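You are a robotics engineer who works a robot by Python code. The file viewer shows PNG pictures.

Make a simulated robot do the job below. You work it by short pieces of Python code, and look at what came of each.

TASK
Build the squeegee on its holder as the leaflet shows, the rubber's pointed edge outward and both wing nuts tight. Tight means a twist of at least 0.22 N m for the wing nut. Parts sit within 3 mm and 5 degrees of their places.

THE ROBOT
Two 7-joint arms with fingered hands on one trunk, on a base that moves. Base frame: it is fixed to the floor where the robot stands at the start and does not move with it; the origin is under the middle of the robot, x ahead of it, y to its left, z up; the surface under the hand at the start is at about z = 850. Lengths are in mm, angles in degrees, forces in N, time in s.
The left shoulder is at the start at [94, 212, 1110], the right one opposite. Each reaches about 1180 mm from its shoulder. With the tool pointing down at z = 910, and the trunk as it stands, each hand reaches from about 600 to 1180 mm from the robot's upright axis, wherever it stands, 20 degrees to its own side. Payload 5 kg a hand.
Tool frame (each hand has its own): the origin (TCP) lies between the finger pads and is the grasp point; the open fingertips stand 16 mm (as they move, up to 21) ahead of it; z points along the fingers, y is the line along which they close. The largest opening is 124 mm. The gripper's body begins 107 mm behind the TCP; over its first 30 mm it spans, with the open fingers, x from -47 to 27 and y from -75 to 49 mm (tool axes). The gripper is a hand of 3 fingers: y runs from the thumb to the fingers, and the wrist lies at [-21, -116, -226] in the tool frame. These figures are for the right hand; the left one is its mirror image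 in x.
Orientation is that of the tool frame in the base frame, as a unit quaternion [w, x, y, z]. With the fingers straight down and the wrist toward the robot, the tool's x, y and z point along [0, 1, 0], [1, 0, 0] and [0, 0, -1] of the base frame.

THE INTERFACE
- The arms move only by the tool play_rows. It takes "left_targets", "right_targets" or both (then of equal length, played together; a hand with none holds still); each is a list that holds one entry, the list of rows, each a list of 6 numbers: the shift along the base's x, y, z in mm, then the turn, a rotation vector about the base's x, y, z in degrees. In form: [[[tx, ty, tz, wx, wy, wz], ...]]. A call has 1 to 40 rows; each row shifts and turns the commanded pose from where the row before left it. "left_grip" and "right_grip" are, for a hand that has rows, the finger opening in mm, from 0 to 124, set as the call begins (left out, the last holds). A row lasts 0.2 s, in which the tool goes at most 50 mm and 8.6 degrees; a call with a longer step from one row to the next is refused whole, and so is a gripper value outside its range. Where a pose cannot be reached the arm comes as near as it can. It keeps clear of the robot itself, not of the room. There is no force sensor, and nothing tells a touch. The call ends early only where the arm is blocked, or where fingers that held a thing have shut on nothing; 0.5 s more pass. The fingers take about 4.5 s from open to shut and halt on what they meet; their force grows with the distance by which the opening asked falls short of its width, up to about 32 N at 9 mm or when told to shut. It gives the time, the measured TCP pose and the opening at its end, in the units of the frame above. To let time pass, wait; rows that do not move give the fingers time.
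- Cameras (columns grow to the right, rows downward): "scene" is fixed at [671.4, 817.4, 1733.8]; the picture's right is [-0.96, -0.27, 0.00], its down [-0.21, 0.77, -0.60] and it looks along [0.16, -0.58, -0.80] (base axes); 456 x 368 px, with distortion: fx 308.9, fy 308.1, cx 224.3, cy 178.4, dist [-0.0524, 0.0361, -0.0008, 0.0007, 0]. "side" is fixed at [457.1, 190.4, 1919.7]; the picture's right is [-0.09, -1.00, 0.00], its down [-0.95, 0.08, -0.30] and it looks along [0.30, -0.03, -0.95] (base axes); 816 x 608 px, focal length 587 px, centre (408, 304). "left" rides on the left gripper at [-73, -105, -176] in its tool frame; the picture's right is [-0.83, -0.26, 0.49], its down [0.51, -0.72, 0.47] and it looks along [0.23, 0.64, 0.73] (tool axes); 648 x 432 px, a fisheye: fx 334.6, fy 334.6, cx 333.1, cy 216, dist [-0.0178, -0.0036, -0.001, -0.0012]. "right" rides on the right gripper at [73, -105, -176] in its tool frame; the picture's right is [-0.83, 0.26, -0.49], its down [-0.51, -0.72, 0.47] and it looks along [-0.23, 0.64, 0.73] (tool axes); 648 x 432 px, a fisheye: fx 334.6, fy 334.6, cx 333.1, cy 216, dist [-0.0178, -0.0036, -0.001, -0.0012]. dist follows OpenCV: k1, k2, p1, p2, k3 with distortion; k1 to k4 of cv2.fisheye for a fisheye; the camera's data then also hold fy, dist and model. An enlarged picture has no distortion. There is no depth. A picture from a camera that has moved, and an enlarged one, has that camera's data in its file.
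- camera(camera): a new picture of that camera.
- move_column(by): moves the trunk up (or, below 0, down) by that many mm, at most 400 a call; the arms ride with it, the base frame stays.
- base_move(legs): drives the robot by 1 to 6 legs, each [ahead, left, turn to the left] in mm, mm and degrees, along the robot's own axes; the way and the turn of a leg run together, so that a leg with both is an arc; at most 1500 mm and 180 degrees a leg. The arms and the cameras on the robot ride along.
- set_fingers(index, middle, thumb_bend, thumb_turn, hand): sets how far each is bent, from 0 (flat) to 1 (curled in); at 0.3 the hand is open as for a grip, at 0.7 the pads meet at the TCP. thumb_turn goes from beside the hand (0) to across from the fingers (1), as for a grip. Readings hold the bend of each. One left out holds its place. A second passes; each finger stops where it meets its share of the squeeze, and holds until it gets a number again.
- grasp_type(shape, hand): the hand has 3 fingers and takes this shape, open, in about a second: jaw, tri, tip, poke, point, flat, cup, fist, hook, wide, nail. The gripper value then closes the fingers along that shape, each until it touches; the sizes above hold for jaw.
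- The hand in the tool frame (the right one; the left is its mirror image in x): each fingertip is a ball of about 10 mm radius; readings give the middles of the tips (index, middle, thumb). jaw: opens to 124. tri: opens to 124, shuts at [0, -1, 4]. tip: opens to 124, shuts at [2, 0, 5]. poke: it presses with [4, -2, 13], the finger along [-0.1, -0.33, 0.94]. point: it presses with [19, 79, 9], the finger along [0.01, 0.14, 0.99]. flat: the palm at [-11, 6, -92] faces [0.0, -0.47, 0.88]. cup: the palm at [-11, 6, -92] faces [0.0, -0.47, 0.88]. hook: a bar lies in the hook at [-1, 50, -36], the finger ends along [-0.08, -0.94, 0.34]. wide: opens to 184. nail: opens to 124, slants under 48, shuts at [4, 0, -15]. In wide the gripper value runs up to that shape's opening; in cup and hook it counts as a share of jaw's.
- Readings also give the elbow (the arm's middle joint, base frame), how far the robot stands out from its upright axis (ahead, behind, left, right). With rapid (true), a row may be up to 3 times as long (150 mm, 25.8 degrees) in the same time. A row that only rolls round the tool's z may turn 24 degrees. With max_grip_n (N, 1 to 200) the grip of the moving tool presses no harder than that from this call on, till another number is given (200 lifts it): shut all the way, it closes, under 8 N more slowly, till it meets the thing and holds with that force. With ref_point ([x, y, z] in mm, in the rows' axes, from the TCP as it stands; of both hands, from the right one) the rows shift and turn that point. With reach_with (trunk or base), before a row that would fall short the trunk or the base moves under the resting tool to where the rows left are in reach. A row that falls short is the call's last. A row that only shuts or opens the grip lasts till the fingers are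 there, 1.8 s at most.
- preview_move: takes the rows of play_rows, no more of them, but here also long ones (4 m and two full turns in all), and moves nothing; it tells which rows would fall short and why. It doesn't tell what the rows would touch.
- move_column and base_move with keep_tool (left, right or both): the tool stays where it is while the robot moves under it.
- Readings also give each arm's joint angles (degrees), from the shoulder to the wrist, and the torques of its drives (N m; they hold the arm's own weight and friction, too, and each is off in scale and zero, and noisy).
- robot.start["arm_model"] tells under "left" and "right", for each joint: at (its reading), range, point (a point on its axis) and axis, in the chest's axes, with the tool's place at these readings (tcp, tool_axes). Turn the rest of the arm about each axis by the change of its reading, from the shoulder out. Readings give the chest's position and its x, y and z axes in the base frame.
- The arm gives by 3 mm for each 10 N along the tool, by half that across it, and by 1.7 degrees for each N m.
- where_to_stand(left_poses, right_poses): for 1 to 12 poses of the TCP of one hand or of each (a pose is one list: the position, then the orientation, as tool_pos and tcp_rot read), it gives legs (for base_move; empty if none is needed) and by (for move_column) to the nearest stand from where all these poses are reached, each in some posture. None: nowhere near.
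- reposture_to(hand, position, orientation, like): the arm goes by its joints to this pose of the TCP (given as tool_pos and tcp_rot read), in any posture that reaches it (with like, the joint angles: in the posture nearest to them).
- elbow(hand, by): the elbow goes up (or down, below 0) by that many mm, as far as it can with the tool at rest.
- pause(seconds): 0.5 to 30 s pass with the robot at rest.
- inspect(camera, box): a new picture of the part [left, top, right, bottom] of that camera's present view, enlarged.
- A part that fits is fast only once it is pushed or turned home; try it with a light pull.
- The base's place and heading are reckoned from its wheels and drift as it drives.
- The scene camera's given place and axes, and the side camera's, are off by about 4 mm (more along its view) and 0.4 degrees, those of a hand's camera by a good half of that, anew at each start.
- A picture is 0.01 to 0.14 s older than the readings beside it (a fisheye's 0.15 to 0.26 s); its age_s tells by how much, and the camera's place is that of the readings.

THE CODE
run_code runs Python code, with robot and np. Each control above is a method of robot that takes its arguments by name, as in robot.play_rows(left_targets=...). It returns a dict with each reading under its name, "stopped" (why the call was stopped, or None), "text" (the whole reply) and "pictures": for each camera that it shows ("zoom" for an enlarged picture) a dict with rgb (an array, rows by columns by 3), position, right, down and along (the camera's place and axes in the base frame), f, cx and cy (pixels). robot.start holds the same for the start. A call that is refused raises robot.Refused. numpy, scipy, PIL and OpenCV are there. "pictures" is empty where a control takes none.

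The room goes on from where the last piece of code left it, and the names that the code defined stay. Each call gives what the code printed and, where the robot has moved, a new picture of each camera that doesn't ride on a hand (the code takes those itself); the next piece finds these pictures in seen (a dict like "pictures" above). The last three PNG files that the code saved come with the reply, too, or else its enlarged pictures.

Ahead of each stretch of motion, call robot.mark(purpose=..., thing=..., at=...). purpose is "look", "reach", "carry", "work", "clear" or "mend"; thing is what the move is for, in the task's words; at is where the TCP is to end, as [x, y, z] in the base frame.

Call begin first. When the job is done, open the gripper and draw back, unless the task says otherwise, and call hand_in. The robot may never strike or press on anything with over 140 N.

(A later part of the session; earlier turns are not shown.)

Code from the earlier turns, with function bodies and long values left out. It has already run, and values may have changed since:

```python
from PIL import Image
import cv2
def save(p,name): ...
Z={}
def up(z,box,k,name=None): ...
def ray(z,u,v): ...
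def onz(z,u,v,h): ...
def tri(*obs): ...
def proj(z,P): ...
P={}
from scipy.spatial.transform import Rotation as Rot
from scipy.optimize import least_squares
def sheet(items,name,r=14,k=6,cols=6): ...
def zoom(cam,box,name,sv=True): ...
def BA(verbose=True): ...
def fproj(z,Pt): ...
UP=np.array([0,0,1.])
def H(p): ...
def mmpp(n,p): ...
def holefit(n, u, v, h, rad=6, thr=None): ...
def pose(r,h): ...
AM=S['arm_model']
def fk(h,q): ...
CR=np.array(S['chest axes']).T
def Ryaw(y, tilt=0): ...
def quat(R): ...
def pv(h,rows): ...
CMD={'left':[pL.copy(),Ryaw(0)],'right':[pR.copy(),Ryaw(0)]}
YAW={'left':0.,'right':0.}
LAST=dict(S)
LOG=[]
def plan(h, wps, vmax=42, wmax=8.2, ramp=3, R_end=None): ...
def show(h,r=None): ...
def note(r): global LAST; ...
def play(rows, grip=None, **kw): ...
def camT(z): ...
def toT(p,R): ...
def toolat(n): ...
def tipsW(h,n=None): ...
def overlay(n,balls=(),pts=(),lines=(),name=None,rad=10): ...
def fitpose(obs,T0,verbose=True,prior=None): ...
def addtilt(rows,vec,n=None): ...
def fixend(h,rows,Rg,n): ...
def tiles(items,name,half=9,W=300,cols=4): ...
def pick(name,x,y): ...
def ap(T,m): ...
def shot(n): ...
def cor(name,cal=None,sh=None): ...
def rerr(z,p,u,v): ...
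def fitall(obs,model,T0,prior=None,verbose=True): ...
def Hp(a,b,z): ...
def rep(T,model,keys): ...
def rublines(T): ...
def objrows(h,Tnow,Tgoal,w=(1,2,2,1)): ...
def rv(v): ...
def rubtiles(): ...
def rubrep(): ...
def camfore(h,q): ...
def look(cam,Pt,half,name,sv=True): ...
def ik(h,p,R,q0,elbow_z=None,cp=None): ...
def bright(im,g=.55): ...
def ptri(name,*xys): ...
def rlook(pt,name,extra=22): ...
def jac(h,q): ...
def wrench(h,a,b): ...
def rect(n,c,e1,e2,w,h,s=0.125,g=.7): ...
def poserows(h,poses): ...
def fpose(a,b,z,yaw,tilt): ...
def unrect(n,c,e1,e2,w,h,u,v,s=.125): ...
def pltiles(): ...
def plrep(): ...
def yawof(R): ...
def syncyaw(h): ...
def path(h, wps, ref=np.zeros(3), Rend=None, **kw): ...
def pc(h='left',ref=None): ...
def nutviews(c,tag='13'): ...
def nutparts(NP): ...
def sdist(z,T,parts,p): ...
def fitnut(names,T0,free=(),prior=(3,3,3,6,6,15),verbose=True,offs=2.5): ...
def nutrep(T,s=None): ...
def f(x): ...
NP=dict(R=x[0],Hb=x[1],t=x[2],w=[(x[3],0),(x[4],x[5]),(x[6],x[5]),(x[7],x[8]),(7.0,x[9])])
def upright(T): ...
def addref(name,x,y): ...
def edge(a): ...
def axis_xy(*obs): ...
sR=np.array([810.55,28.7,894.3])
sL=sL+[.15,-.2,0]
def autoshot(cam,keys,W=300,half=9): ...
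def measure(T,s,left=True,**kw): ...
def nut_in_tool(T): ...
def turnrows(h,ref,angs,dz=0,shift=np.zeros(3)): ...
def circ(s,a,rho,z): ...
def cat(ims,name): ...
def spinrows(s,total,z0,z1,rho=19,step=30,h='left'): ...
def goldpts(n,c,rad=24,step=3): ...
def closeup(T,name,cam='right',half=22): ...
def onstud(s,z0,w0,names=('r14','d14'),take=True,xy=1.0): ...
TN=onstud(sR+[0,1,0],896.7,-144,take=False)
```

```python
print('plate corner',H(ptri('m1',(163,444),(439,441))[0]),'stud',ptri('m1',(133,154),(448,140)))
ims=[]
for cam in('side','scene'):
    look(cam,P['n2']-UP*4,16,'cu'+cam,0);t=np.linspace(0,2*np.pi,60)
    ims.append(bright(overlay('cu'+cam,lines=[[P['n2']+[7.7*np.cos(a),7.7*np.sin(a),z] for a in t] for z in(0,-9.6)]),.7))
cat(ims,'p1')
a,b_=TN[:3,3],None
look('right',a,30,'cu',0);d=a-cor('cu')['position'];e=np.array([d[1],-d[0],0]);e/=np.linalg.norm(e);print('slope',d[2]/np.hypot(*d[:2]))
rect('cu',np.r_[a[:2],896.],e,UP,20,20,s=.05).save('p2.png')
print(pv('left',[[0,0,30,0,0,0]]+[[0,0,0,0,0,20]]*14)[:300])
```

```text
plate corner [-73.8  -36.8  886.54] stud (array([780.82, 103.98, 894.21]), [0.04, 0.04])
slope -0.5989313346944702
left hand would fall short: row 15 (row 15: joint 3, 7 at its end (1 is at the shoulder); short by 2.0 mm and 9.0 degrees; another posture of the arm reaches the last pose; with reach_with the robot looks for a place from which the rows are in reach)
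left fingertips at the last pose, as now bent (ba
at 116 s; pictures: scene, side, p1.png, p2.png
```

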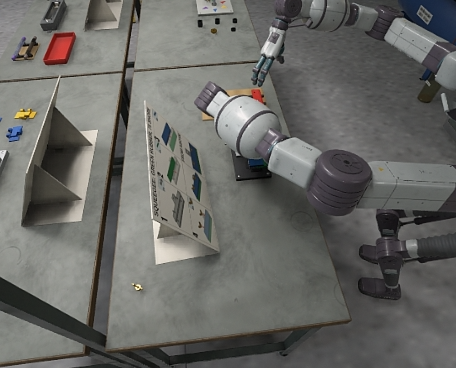

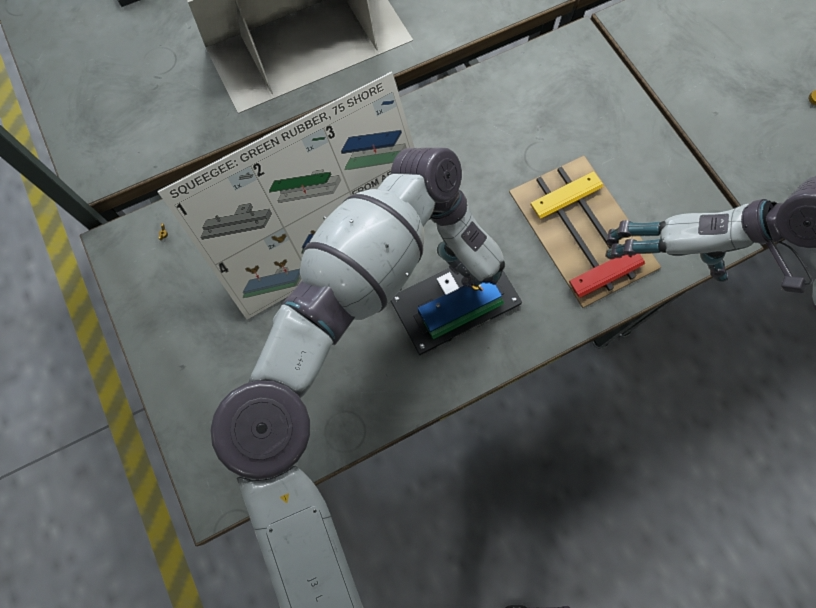

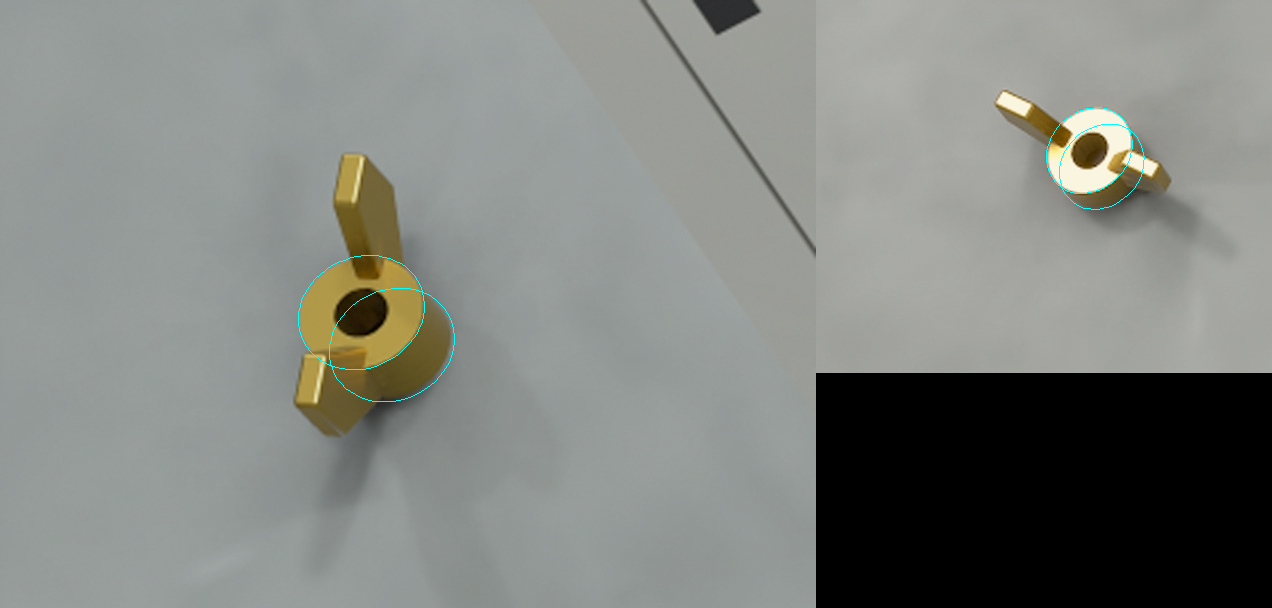

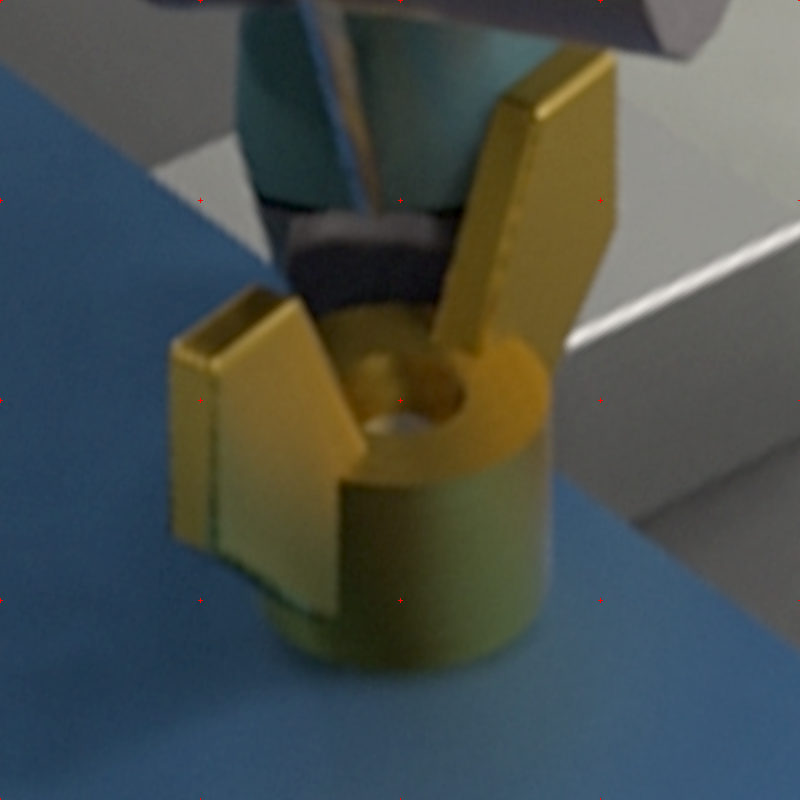

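```python
NP['Hb']=9.0
sR=np.array([811.0,29.8,894.3]);sL=np.array([780.8,103.9,894.3])
r=play({'left':spinrows(sR,210,900.7,900.2)});show('left')
TN=onstud(sR,895.8,7);Image.open('nf.png').save('p1.png')
w=np.degrees(np.arctan2(TN[1,0],TN[0,0]))
robot.mark(purpose='reach',thing='wing nut',at=[float(sR[0]),float(sR[1]),906.])
p0=CMD['left'][0]
r=play({'left':path('left',[(p0+UP*20+[-1,1,0],YAW['left']),(np.r_[sR[:2],933.],YAW['left']+12)],vmax=14,ramp=2)})
r=note(robot.grasp_type(shape='tip',hand='left'))
rows=path('left',[(np.r_[sR[:2],928.],w+70)],Rend=Ryaw(w+70),wmax=8.5,ramp=2);t=pv('left',rows);print(len(rows),t[:300])
if t.startswith('every'):
    r=play({'left':rows},grip={'left':19});show('left')
    TN=onstud(sR,895.8,w,('r14','d14','s14'));tp=tipsW('left');print(tp)
    c=(tp[0]+tp[2])/2-UP*10
    look('right',c,45,'t1',0);look('scene',c,50,'t2',0);look('left',c,45,'t3',0)
    cat([bright(overlay(n,[tp[0],tp[2]],[TN[:3,3]]),.75) for n in('t1','t2','t3')],'p2')
```

```text
finger angle 72.74798580185467 -> -137.25201419814533
left t 117.8 pos [801.7  13.8 905.2] cmd [801.21  14.72 904.95] yaw -130.13 roterr [-0.04 -0.11 -0.01] gap 0.0 stopped None
  tips [[-4.4, 3.4, 4.0], [13.4, -4.1, -56.7], [-8.7, -4.5, -50.0]] bend [0.71, 0.93, 1.0, 1.0] 
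  q [135.0, 22.1, -106.2, 66.9, 140.9, -82.5, -92.7] tq [48.09, -0.4, 16.74, -3.22, 1.1, -0.59, 0.44] elbow [544.5, 360.9, 1179.6] chest [77.2, -0.9, 1120.5]
right [ 1.02 -0.21 -0.44 -0.17  0.16 -0.14]
[('jigFR', 'right', 0.1), ('jigBR', 'right', 0.09), ('jigFL', 'right', 0.08)] sd [20. 20. 20.  3.  3. 10.]
top [810.27  29.53 896.13] bottom [810.27  29.53 887.13] ('rel stud', array([-0.73, -0.27, -7.17])) lean x,y [-0. -0.] wing 19.3
26 every row is in reach
left fingertips at the last pose, as now bent (base frame): [[812.0, 100.0, 926.0], [799.0, 26.0, 986.0], [811.0, -42.0, 927.0]]
left t 126.0 pos [810.   27.8 927.9] cmd [811.   29.8 928. ] yaw 89.3 roterr [ 0.34 -0.12  0.13] gap 18.2 stopped None
  tips [[-3.1, 18.7, 4.9], [13.1, -4.3, -56.8], [-0.3, -20.5, 3.4]] bend [0.63, 0.93, 0.64, 1.0] 
  q [147.0, 9.7, -118.5, 78.8, 98.3, -104.2, 149.3] tq [45.66, 2.67, 14.95, -7.35, -0.94, -0.7, 0.23] elbow [540.2, 259.9, 1274.1] chest [77.0, -0.0, 1121.6]
right [ 1.16  0.15 -0.63 -0.19  0.15 -0.16]
[('jigFR', 'right', 0.1), ('jigBR', 'right', 0.1), ('jigFL', 'right', 0.08)] sd [20. 20. 20.  3.  3. 10.]
top [810.32  28.82 896.41] bottom [810.31  28.82 887.41] ('rel stud', array([-0.69, -0.98, -6.89])) lean x,y [0.01 0.01] wing 17.9
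[array([813.3 ,  46.5 , 923.12]), array([796.74,  23.29, 984.65]), array([810.1 ,   7.32, 924.38])]
at 126 s; pictures: scene, side, p1.png, nf.png, p2.png
```

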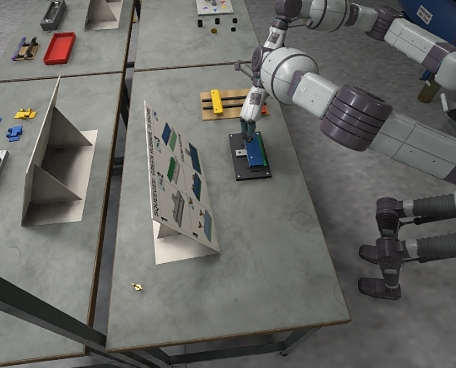

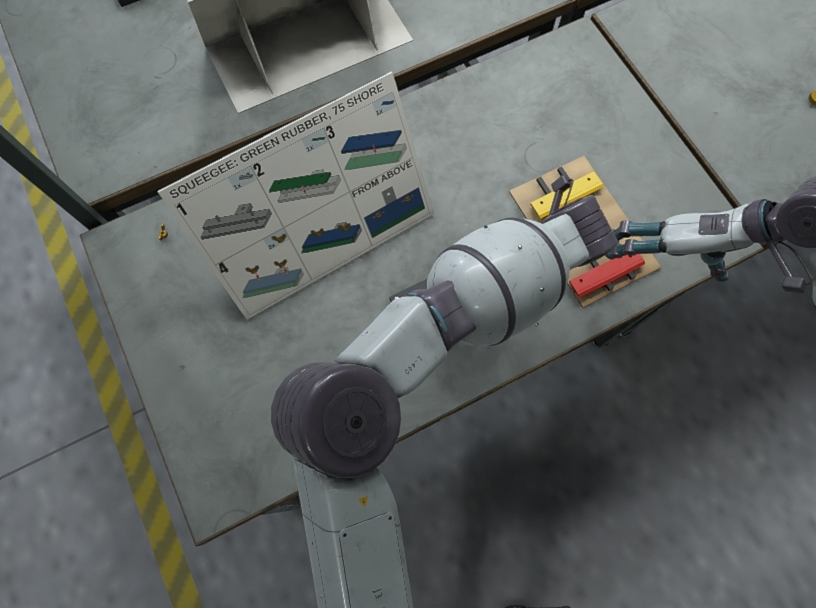

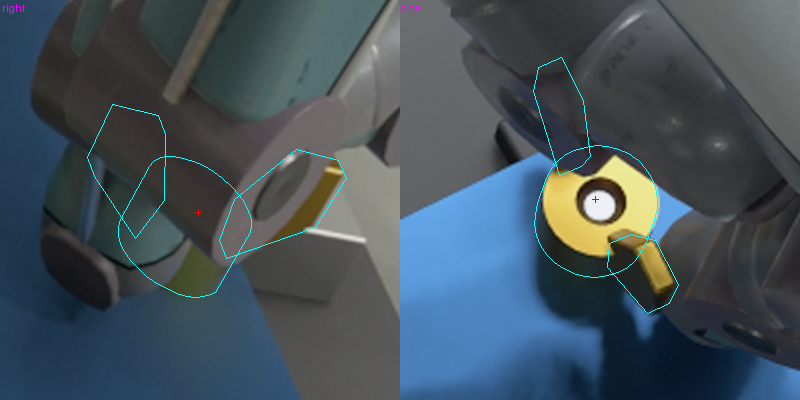

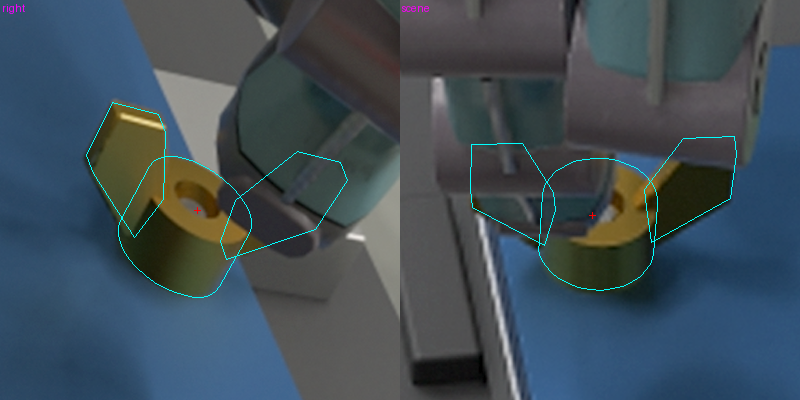

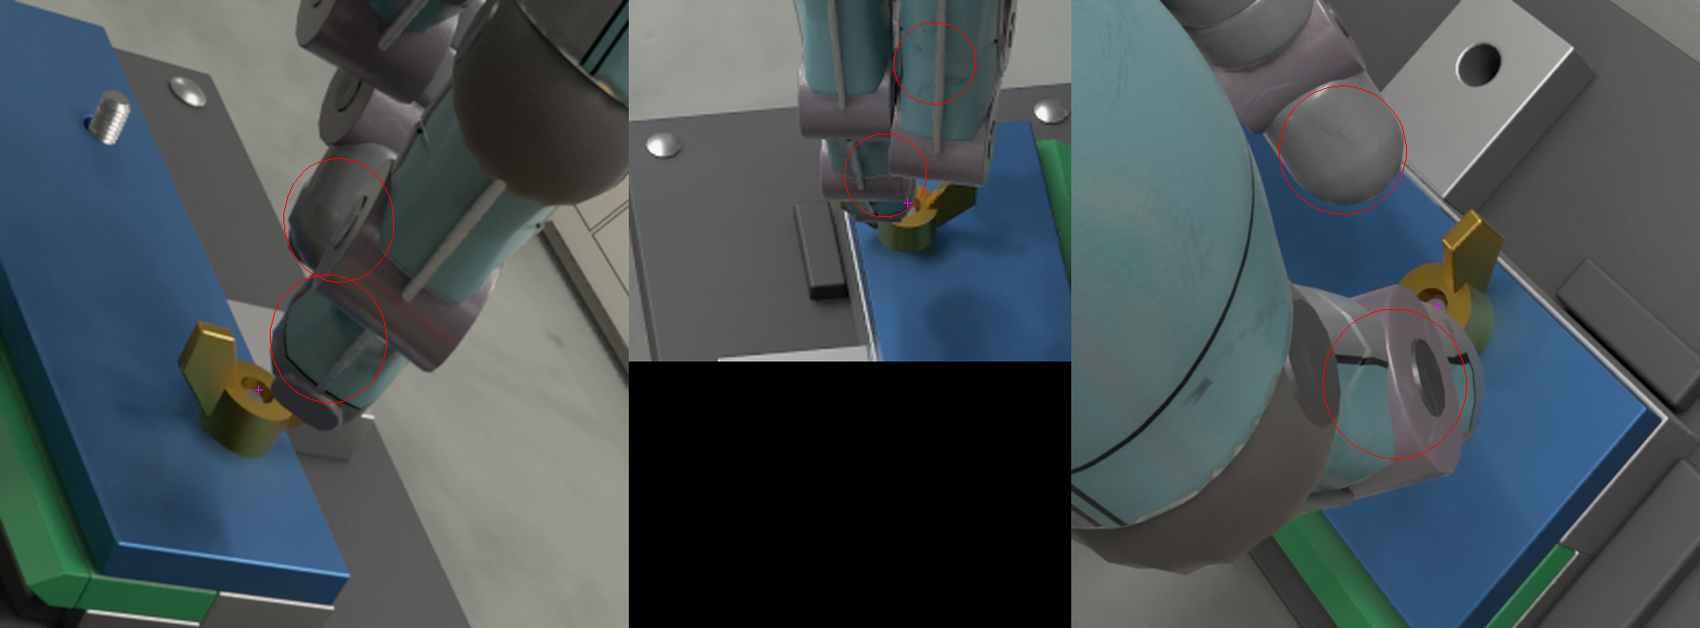

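```python
TIPC=np.array([-1.7,-0.2,5.3]);sR=np.array([810.3,29.2,894.3])
r=play({'left':path('left',[(np.array([811.2,30.8,901.4]),86)],TIPC,vmax=7,ramp=2)},grip={'left':13});show('left');base=LAST
robot.mark(purpose='work',thing='wing nut',at=[float(x) for x in CMD['left'][0]])
WING=18.
def step(s,angs,shift=np.zeros(3),dz=0,guess=None):
    global WING,TN
    r=play({'left':turnrows('left',TIPC,angs,dz,np.array(shift,float))});syncyaw('left');show('left')
    TN=onstud(s,895.7,guess if guess is not None else YAW['left']-42,('r14','d14','s14','l14'),xy=.5)
    w=np.degrees(np.arctan2(TN[1,0],TN[0,0]));w+=180*round((YAW['left']-40-w)/180);print('wing moved',round(w-WING,1),'hand-wing',round(YAW['left']-w,1));WING=w
step(sR,[-4,-8,-8.4,-8.4,-8.4,-8,-4],shift=(-1,-1.2,0))
```

```text
left t 127.3 pos [809.8  30.9 908.2] cmd [809.52  31.12 906.7 ] yaw 86.0 roterr [ 0.11 -0.   -0.01] gap 11.7 stopped None
  tips [[-2.2, 15.5, 5.4], [13.6, -3.8, -56.7], [-0.1, -17.2, 3.9]] bend [0.64, 0.93, 0.66, 1.0] 
  q [146.4, 10.3, -119.5, 80.9, 96.5, -101.6, 147.9] tq [45.85, 1.29, 14.01, -6.37, -0.93, -0.8, 0.4] elbow [544.7, 265.6, 1268.5] chest [77.0, 0.3, 1121.3]
left t 129.2 pos [809.3  30.4 907.7] cmd [809.34  31.08 906.7 ] yaw 36.8 roterr [-0.2   0.1  -0.14] gap 16.7 stopped None
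  tips [[-2.2, 15.5, 5.4], [13.6, -3.8, -56.7], [-1.3, -18.0, 2.9]] bend [0.65, 0.93, 0.65, 1.0] 
  q [149.5, 20.7, -118.9, 98.9, 75.1, -81.4, 114.7] tq [42.96, 0.53, 15.93, -5.73, -1.45, -0.54, 0.19] elbow [517.2, 351.9, 1285.2] chest [78.5, 0.2, 1121.2]
right [ 0.78  0.32 -0.15 -0.2   0.11 -0.11]
[('jigFR', 'right', 0.1), ('jigBR', 'right', 0.08), ('jigFL', 'right', 0.07)] sd [20. 20. 20.  3.  3. 10.]
top [810.34  29.36 896.18] bottom [810.33  29.36 887.18] ('rel stud', array([ 0.03,  0.16, -7.12])) lean x,y [0.01 0.01] wing -3.3
wing moved -21.3 hand-wing 40.1
at 129 s; pictures: scene, side, nf.png
```

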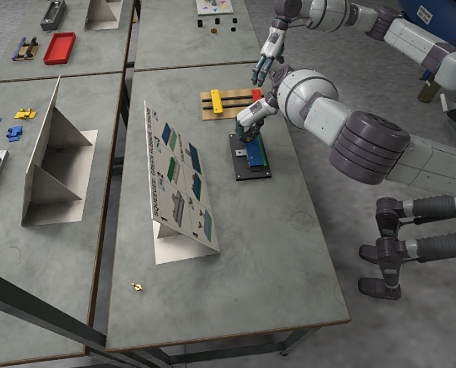

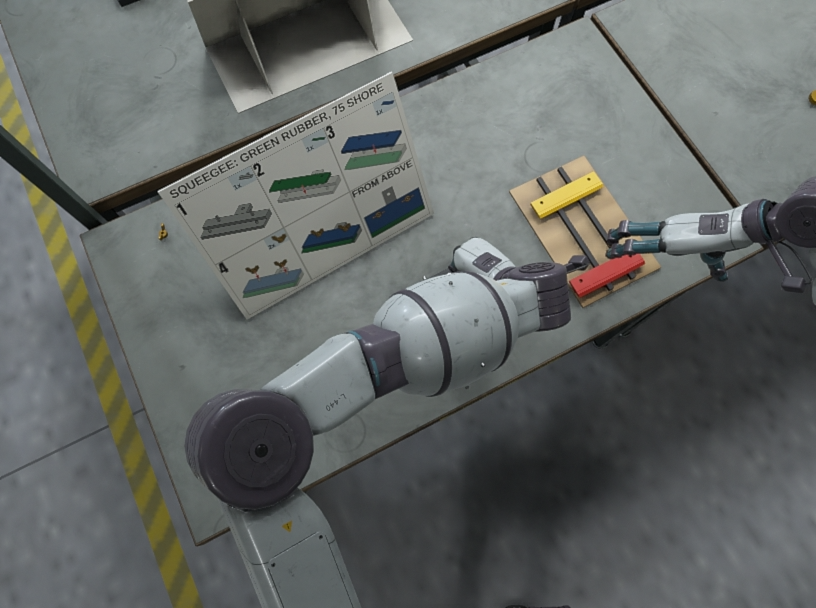

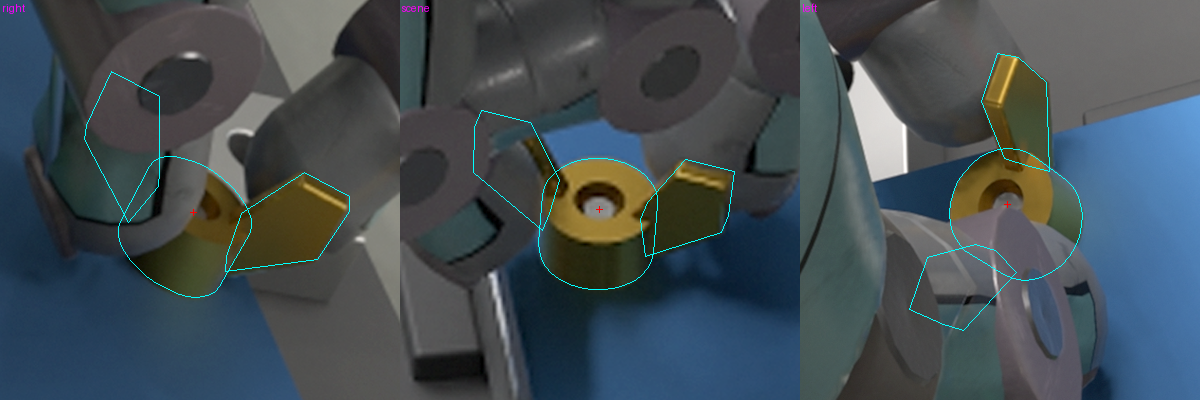

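```python
for i in range(5):
    step(sR,[-5,-8.4,-8.4,-8.2,-5])
    if not 35<YAW['left']-WING<52 or LAST['stopped']: break
```

```text
left t 130.7 pos [809.8  30.3 908.1] cmd [810.35  31.31 906.7 ] yaw 1.8 roterr [-0.    0.   -0.18] gap 9.0 stopped None
  tips [[-3.2, 14.5, 4.8], [12.4, -4.3, -63.4], [-0.9, -15.1, 2.9]] bend [0.66, 0.96, 0.67, 1.0] 
  q [149.4, 29.4, -118.5, 104.3, 68.1, -61.2, 84.9] tq [39.94, -2.62, 16.54, -4.39, -0.83, 0.29, 0.29] elbow [496.4, 418.9, 1273.8] chest [78.2, 0.5, 1121.2]
right [ 1.06  0.38 -0.57 -0.19  0.14 -0.13]
[('jigFR', 'right', 0.1), ('jigBR', 'right', 0.1), ('jigFL', 'right', 0.07)] sd [20. 20. 20.  3.  3. 10.]
top [810.73  29.4  896.34] bottom [810.74  29.4  887.34] ('rel stud', array([ 0.44,  0.2 , -6.96])) lean x,y [-0.02  0.02] wing -52.9
wing moved -49.6 hand-wing 54.7
at 131 s; pictures: scene, side, nf.png
```

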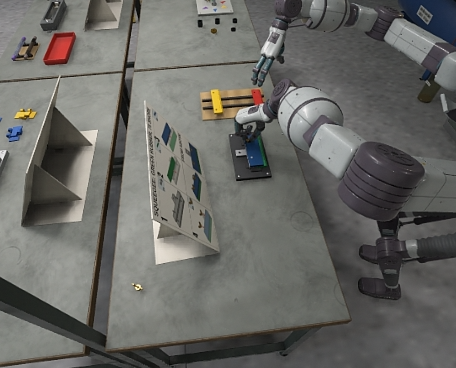

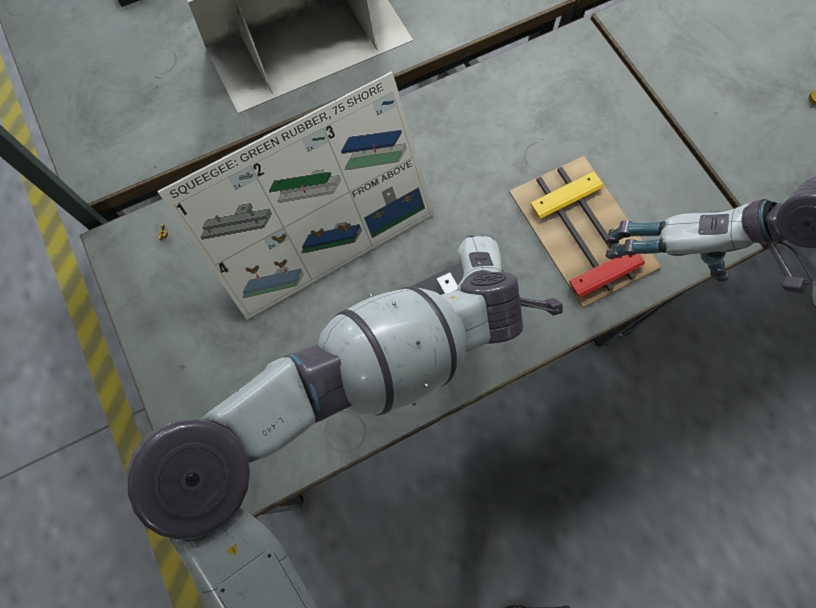

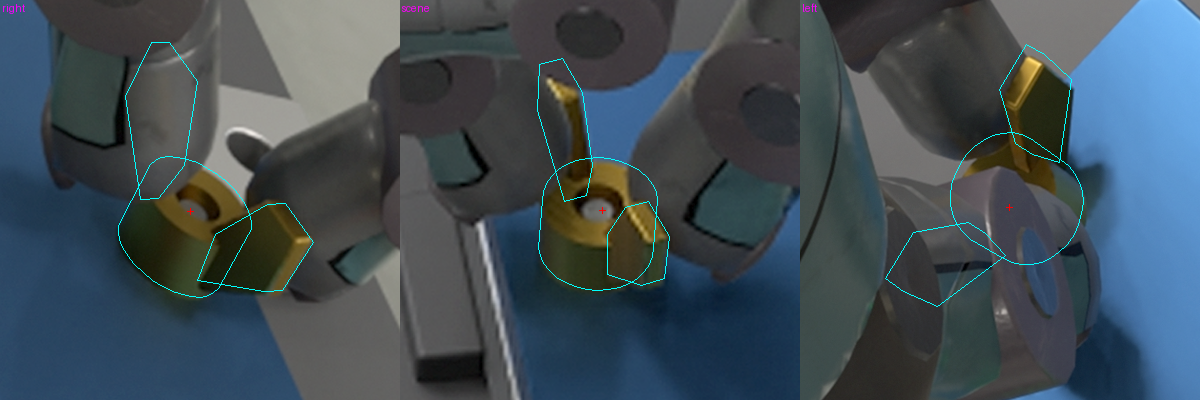

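```python
def depthview(s,name='p2'):
    ims=[]
    for cam in('right','scene'):
        a=np.r_[s[:2],896.];look(cam,a,28 if cam=='right' else 24,'cu',0);d=a-cor('cu')['position'];e=np.array([d[1],-d[0],0]);e/=np.linalg.norm(e);print(cam,'slope',d[2]/np.hypot(*d[:2]))
        ims.append(rect('cu',a,e,UP,20,20,s=.05))
    cat(ims,name)
depthview(sR)
```

```text
right slope -0.6019146481087143
scene slope -1.0456855441946042
at 131 s; pictures: p2.png
```

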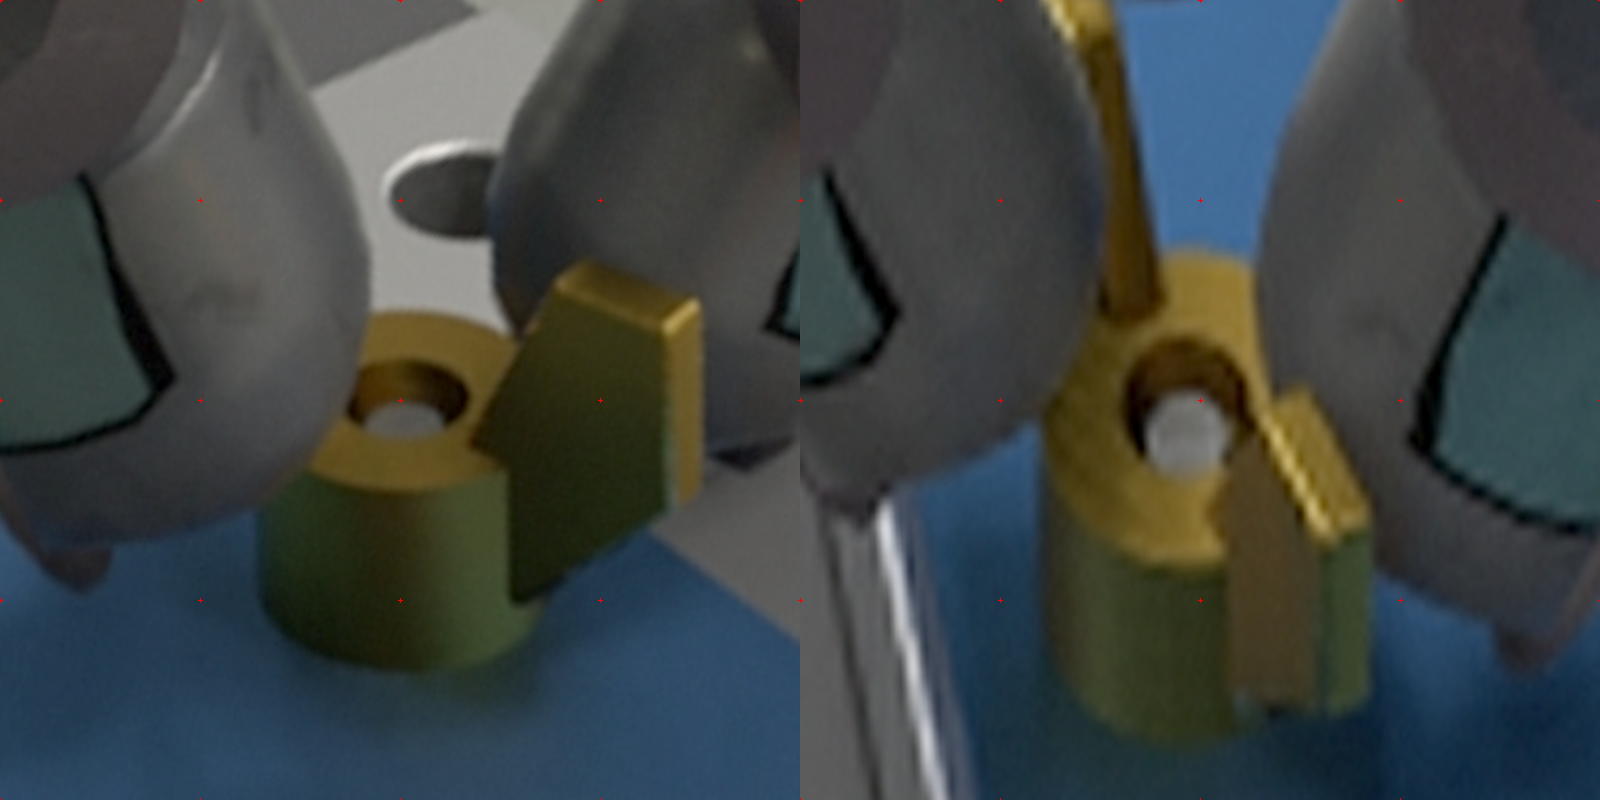

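```python
for i in range(5):
    step(sR,[-5,-8.4,-8.4,-5],guess=YAW['left']-26.8-50)
    if not 47<YAW['left']-WING<70 or LAST['stopped']: break
depthview(sR)
```

```text
left t 132.0 pos [811.7  32.5 908.7] cmd [811.1   31.06 906.7 ] yaw -25.0 roterr [ 0.34 -0.33  0.25] gap 10.5 stopped None
  tips [[-2.9, 15.0, 4.6], [13.0, -4.6, -58.3], [-0.6, -16.4, 4.0]] bend [0.66, 0.94, 0.67, 1.0] 
  q [148.1, 34.2, -117.9, 102.8, 75.4, -45.7, 53.1] tq [41.12, -2.36, 18.19, -5.48, -0.85, 0.69, 0.2] elbow [482.3, 453.0, 1255.6] chest [77.5, -0.4, 1121.7]
right [ 0.56  0.46 -0.46 -0.16 -0.02 -0.1 ]
[('jigFR', 'right', 0.11), ('jigBR', 'right', 0.08), ('jigFL', 'right', 0.07)] sd [20. 20. 20.  3.  3. 10.]
top [810.93  29.34 896.16] bottom [810.93  29.34 887.16] ('rel stud', array([ 0.63,  0.14, -7.14])) lean x,y [-0.    0.04] wing -68.6
wing moved -15.7 hand-wing 43.6
right slope -0.6016346681722036
scene slope -1.0456855441946042
at 132 s; pictures: scene, side, nf.png, p2.png
```

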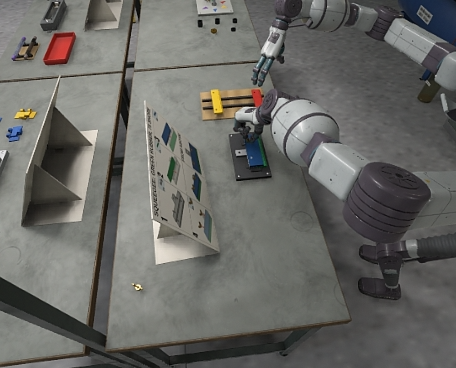

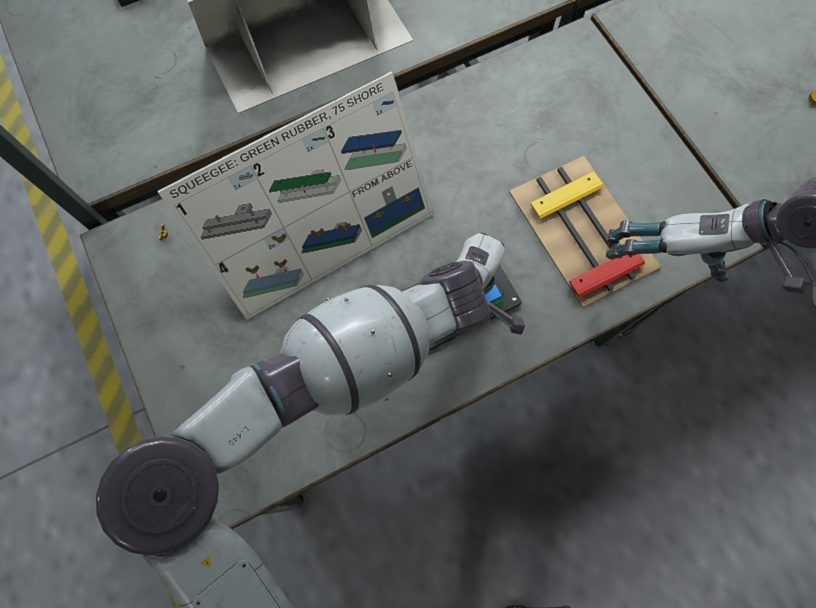

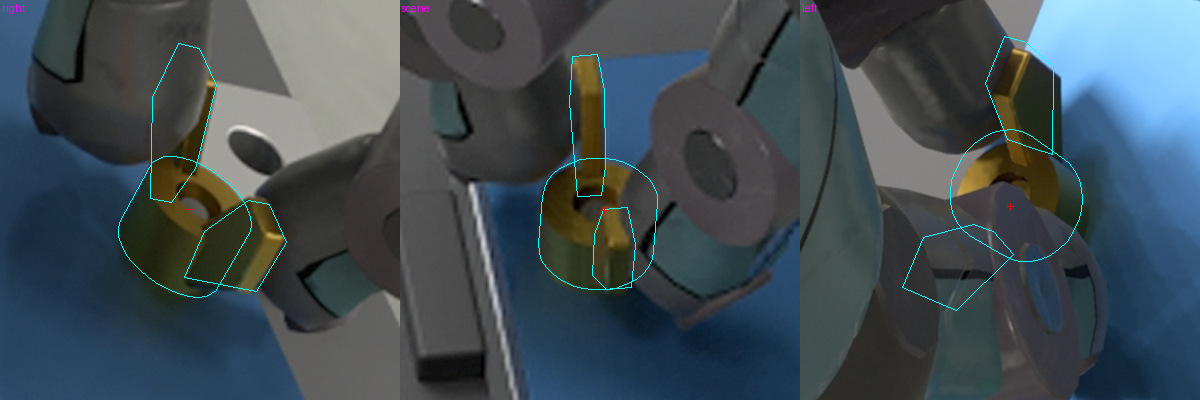

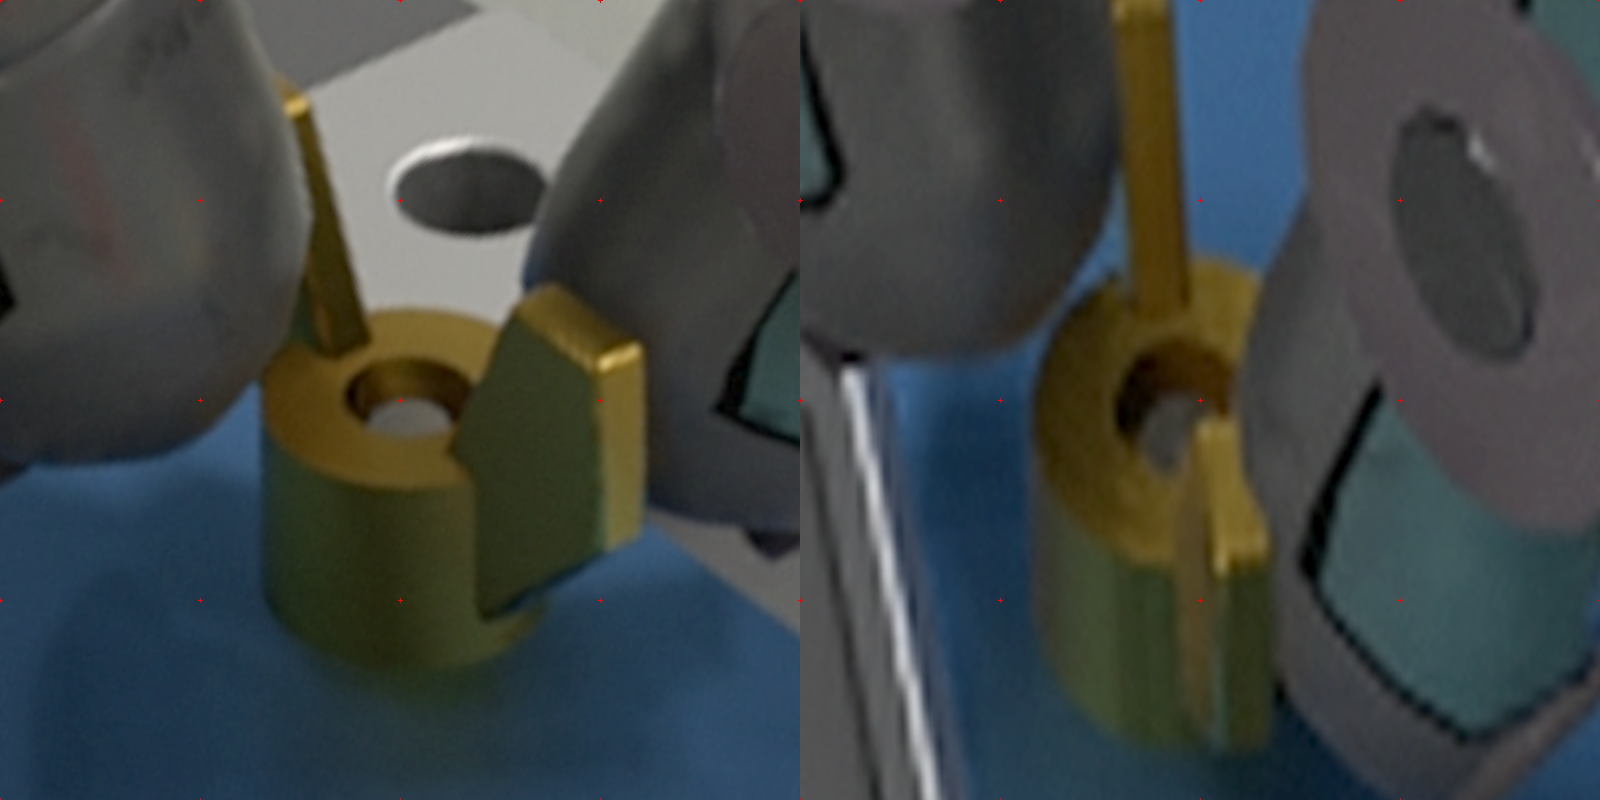

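```python
for i in range(4):
    step(sR,[-5,-8.4,-8.4,-5],dz=-.8 if i==0 else 0,guess=YAW['left']-26.8-42)
    if not 35<YAW['left']-WING<70 or LAST['stopped']: break
depthview(sR)
```

```text
left t 133.3 pos [811.7  30.3 907.6] cmd [811.66  30.49 905.9 ] yaw -51.8 roterr [ 0.15 -0.07 -0.13] gap 9.6 stopped None
  tips [[-2.7, 15.0, 5.0], [13.0, -4.6, -58.3], [-3.0, -17.1, 4.3]] bend [0.65, 0.94, 0.67, 1.0] 
  q [141.8, 36.9, -110.8, 96.3, 98.9, -41.6, 5.6] tq [40.87, -3.02, 17.75, -3.54, -0.04, 1.16, 0.15] elbow [480.8, 472.1, 1215.4] chest [77.7, 0.1, 1121.8]
right [ 1.2   1.19 -0.22 -0.18  0.05 -0.18]
[('jigFR', 'right', 0.07), ('jigBR', 'right', 0.06), ('jigFL', 'right', 0.07)] sd [20. 20. 20.  3.  3. 10.]
top [810.91  29.89 896.03] bottom [810.91  29.89 887.03] ('rel stud', array([ 0.61,  0.69, -7.27])) lean x,y [0.01 0.01] wing -92.8
wing moved -24.2 hand-wing 41.0
left t 134.6 pos [811.3  28.3 907.6] cmd [811.91  29.74 905.9 ] yaw -78.6 roterr [-0.19 -0.36 -0.04] gap 9.6 stopped None
  tips [[-2.0, 15.7, 6.3], [13.0, -4.6, -58.3], [-2.8, -17.4, 4.0]] bend [0.64, 0.94, 0.67, 1.0] 
  q [133.6, 35.8, -100.1, 87.0, 118.0, -53.4, -36.3] tq [43.02, -2.45, 18.17, -2.08, 0.35, 0.75, 0.26] elbow [499.9, 464.0, 1162.9] chest [78.3, 0.3, 1121.3]
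right [ 1.3   1.49 -0.46 -0.21  0.05 -0.16]
[('jigFR', 'right', 0.08), ('jigBR', 'right', 0.08), ('jigFL', 'right', 0.07)] sd [20. 20. 20.  3.  3. 10.]
top [810.44  29.65 896.31] bottom [810.44  29.65 887.31] ('rel stud', array([ 0.14,  0.45, -6.99])) lean x,y [ 0.01 -0.01] wing -111.6
wing moved -18.8 hand-wing 33.0
right slope -0.6032524339971793
scene slope -1.0456855441946042
at 135 s; pictures: scene, side, nf.png, p2.png
```

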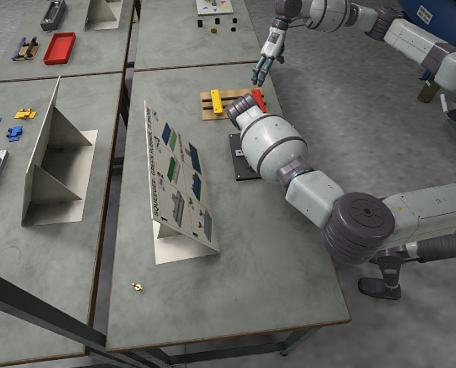

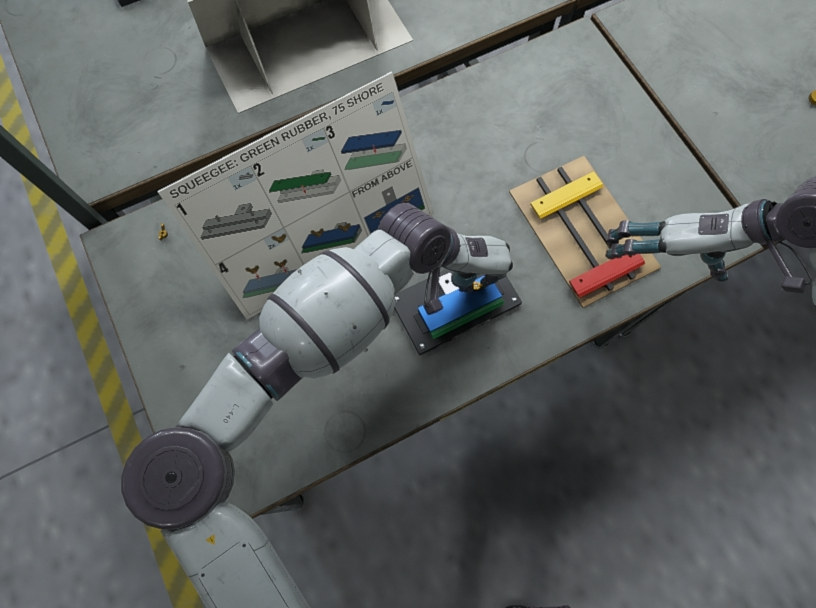

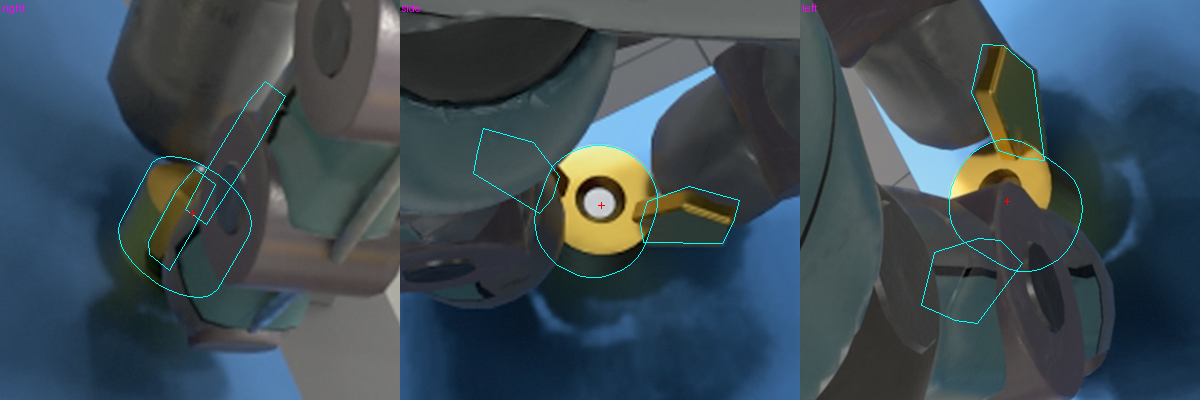

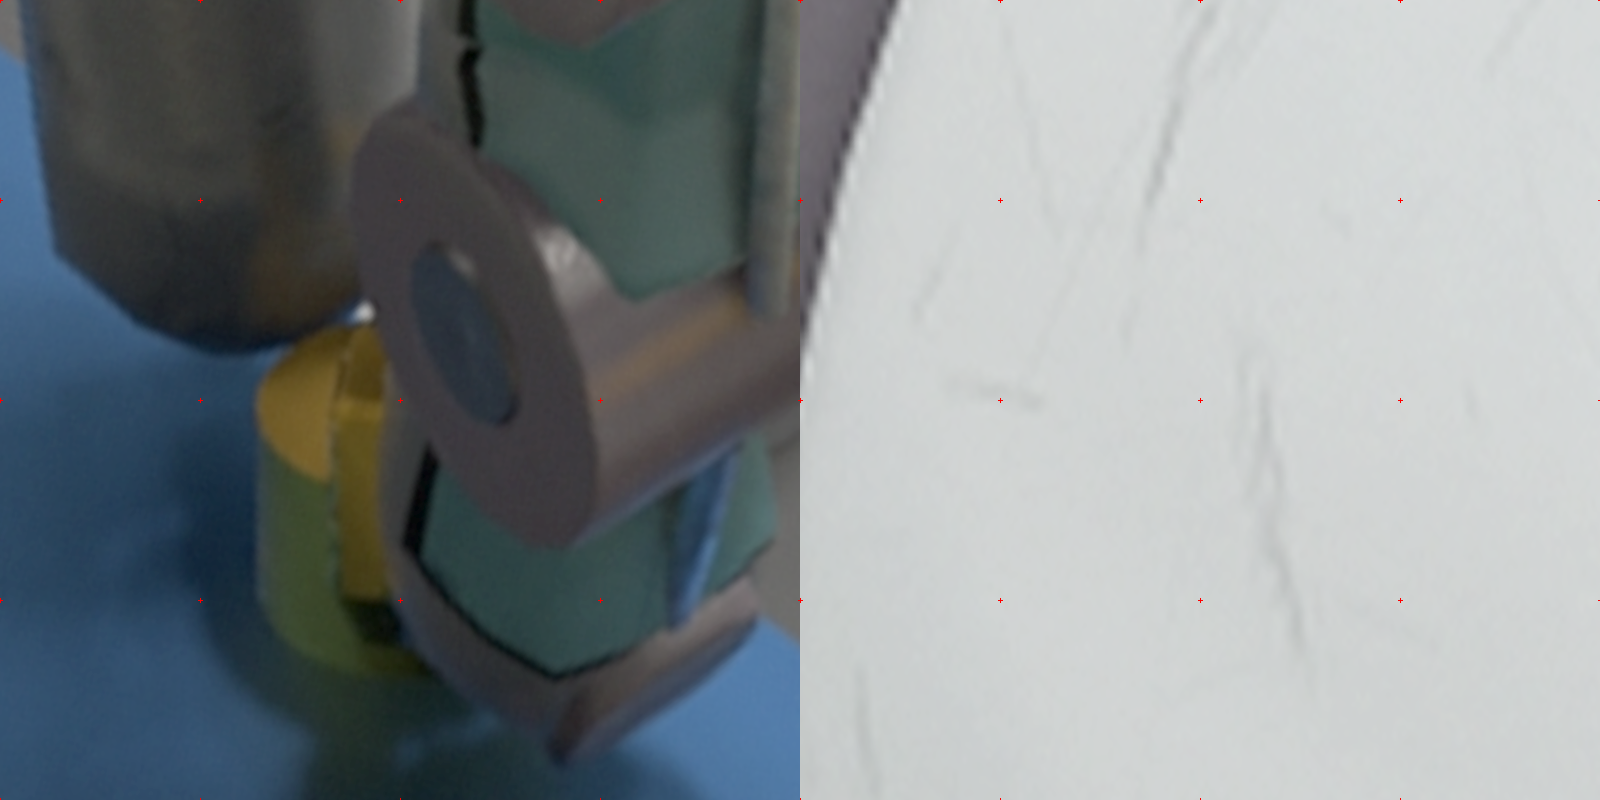

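```python
def links(h,q):
    m=AM[h];R=np.eye(3);Rs=[];ax=[]
    for i in range(7):
        a=np.array(m['axis'][i]);a=a/np.linalg.norm(a);ax.append(CR@R@a);R=R@Rot.from_rotvec(a*np.radians(q[i]-m['at'][i])).as_matrix();Rs.append(CR@R)
    return ax,Rs
def feats(q):
    ax,Rs=links('left',q);X=np.zeros((7,28))
    for j in range(7):
        for k in range(j,7):X[j,3*k:3*k+3]=np.cross(UP,ax[j])@Rs[k]
        X[j,21+j]=1
    return X
FREE=[0.9,3.7,22.1,23.3,26.0,27.6,30.2,35.9,42.4,55.3,58.8,83.1,87.6,90.4,91.1,100.3,104.8,106.3,126.0,127.3]
print([l['time'] for l in LOG])
def gfit(extra=()):
    L=[l for l in LOG if l['time'] in FREE or 31<l['time']<35.5 or 75.5<l['time']<80 or 101<l['time']<104.5 or 118.5<l['time']<125 or l['time'] in extra]
    X=np.array([feats(l['left_joint angles']) for l in L]);Y=np.array([l['left_joint torques'] for l in L]);sg=np.array([.6,.6,.5,.5,.1,.1,.08])
    f=lambda x:np.r_[(((X[:,:,:21]@x[:21])*(1+x[28:])+x[21:28]-Y)/sg).ravel(),x[:21]/30,x[21:28]/(sg*3),x[28:]/.05]
    x=least_squares(f,np.zeros(35)).x;g=lambda q:(feats(q)[:,:21]@x[:21])*(1+x[28:])+x[21:28]
    sd=np.std([np.array(l['left_joint torques'])-g(l['left_joint angles']) for l in L],0);print(len(L),'resid',sd,'scale',x[28:]);return g,sd
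GM,GSD=gfit()
def twist(ls,ref=None):
    M=[];b=[]
    for l in ls:
        q=l['left_joint angles'];J=jac('left',q);dt=np.array(l['left_joint torques'])-GM(q);M.append(J.T/GSD[:,None]);b.append(dt/GSD)
    M.append(np.diag(1/np.array([10,10,15,.1,.1,1.])));b.append(np.zeros(6));M=np.vstack(M);w=np.linalg.lstsq(M,np.concatenate(b),rcond=None)[0]
    print('t',ls[-1]['time'],'force by hand',w[:3].round(1),'clockwise twist %.2f +- %.2f'%(-w[5],np.sqrt(np.linalg.inv(M.T@M)[5,5])));return -w[5]
for l in LOG[-6:]:twist([l])
step(sR,[-4,-5,-3],guess=WING-4);twist([LAST])
```

```text
[0.9, 3.7, 5.2, 6.9, 8.6, 13.9, 15.1, 16.6, 17.5, 19.1, 22.1, 23.3, 24.7, 26.0, 27.6, 30.2, 33.2, 34.4, 35.9, 37.0, 40.9, 42.4, 55.3, 58.8, 60.4, 62.0, 67.3, 70.5, 71.1, 72.7, 73.5, 75.2, 76.5, 77.4, 83.1, 84.7, 86.4, 87.6, 90.4, 91.1, 92.0, 94.7, 98.6, 100.3, 103.2, 104.8, 106.3, 111.7, 115.7, 117.8, 119.3, 120.2, 126.0, 127.3, 129.2, 130.7, 132.0, 133.3, 134.6]
27 resid [0.4  0.42 0.35 0.38 0.08 0.09 0.06] scale [ 0.   -0.02  0.02  0.   -0.01  0.01  0.  ]
t 127.3 force by hand [-0.1 -0.1  0.1] clockwise twist -0.09 +- 0.08
t 129.2 force by hand [-0.2  1.5  0.6] clockwise twist 0.11 +- 0.08
t 130.7 force by hand [-0.7  0.1 -1.7] clockwise twist -0.04 +- 0.08
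t 132.0 force by hand [0.6 1.5 0.3] clockwise twist 0.05 +- 0.09
t 133.3 force by hand [ 0.5  0.4 -2.1] clockwise twist 0.14 +- 0.10
t 134.6 force by hand [ 0.3  0.3 -1.9] clockwise twist 0.02 +- 0.09
left t 135.6 pos [811.7  27.8 907.5] cmd [811.9   29.38 905.9 ] yaw -90.6 roterr [-0.46  0.12  0.26] gap 9.8 stopped None
  tips [[-1.7, 17.0, 5.6], [13.0, -4.6, -58.3], [-3.8, -16.8, 4.6]] bend [0.64, 0.94, 0.67, 1.0] 
  q [130.6, 33.7, -96.2, 81.6, 123.1, -61.4, -50.7] tq [44.27, -2.41, 17.72, -1.11, 0.51, 0.85, 0.03] elbow [509.2, 448.2, 1148.2] chest [78.0, -0.4, 1122.4]
right [ 1.31  1.28 -0.31 -0.19  0.07 -0.15]
[('jigFR', 'right', 0.07), ('jigBR', 'right', 0.07), ('jigFL', 'right', 0.07)] sd [20. 20. 20.  3.  3. 10.]
top [810.54  29.38 895.56] bottom [810.54  29.38 886.56] ('rel stud', array([ 0.24,  0.18, -7.74])) lean x,y [0.02 0.  ] wing -122.3
wing moved -10.7 hand-wing 31.7
t 135.6 force by hand [ 1.2 -0.7 -2.4] clockwise twist 0.26 +- 0.09
at 136 s; pictures: scene, side, nf.png
```

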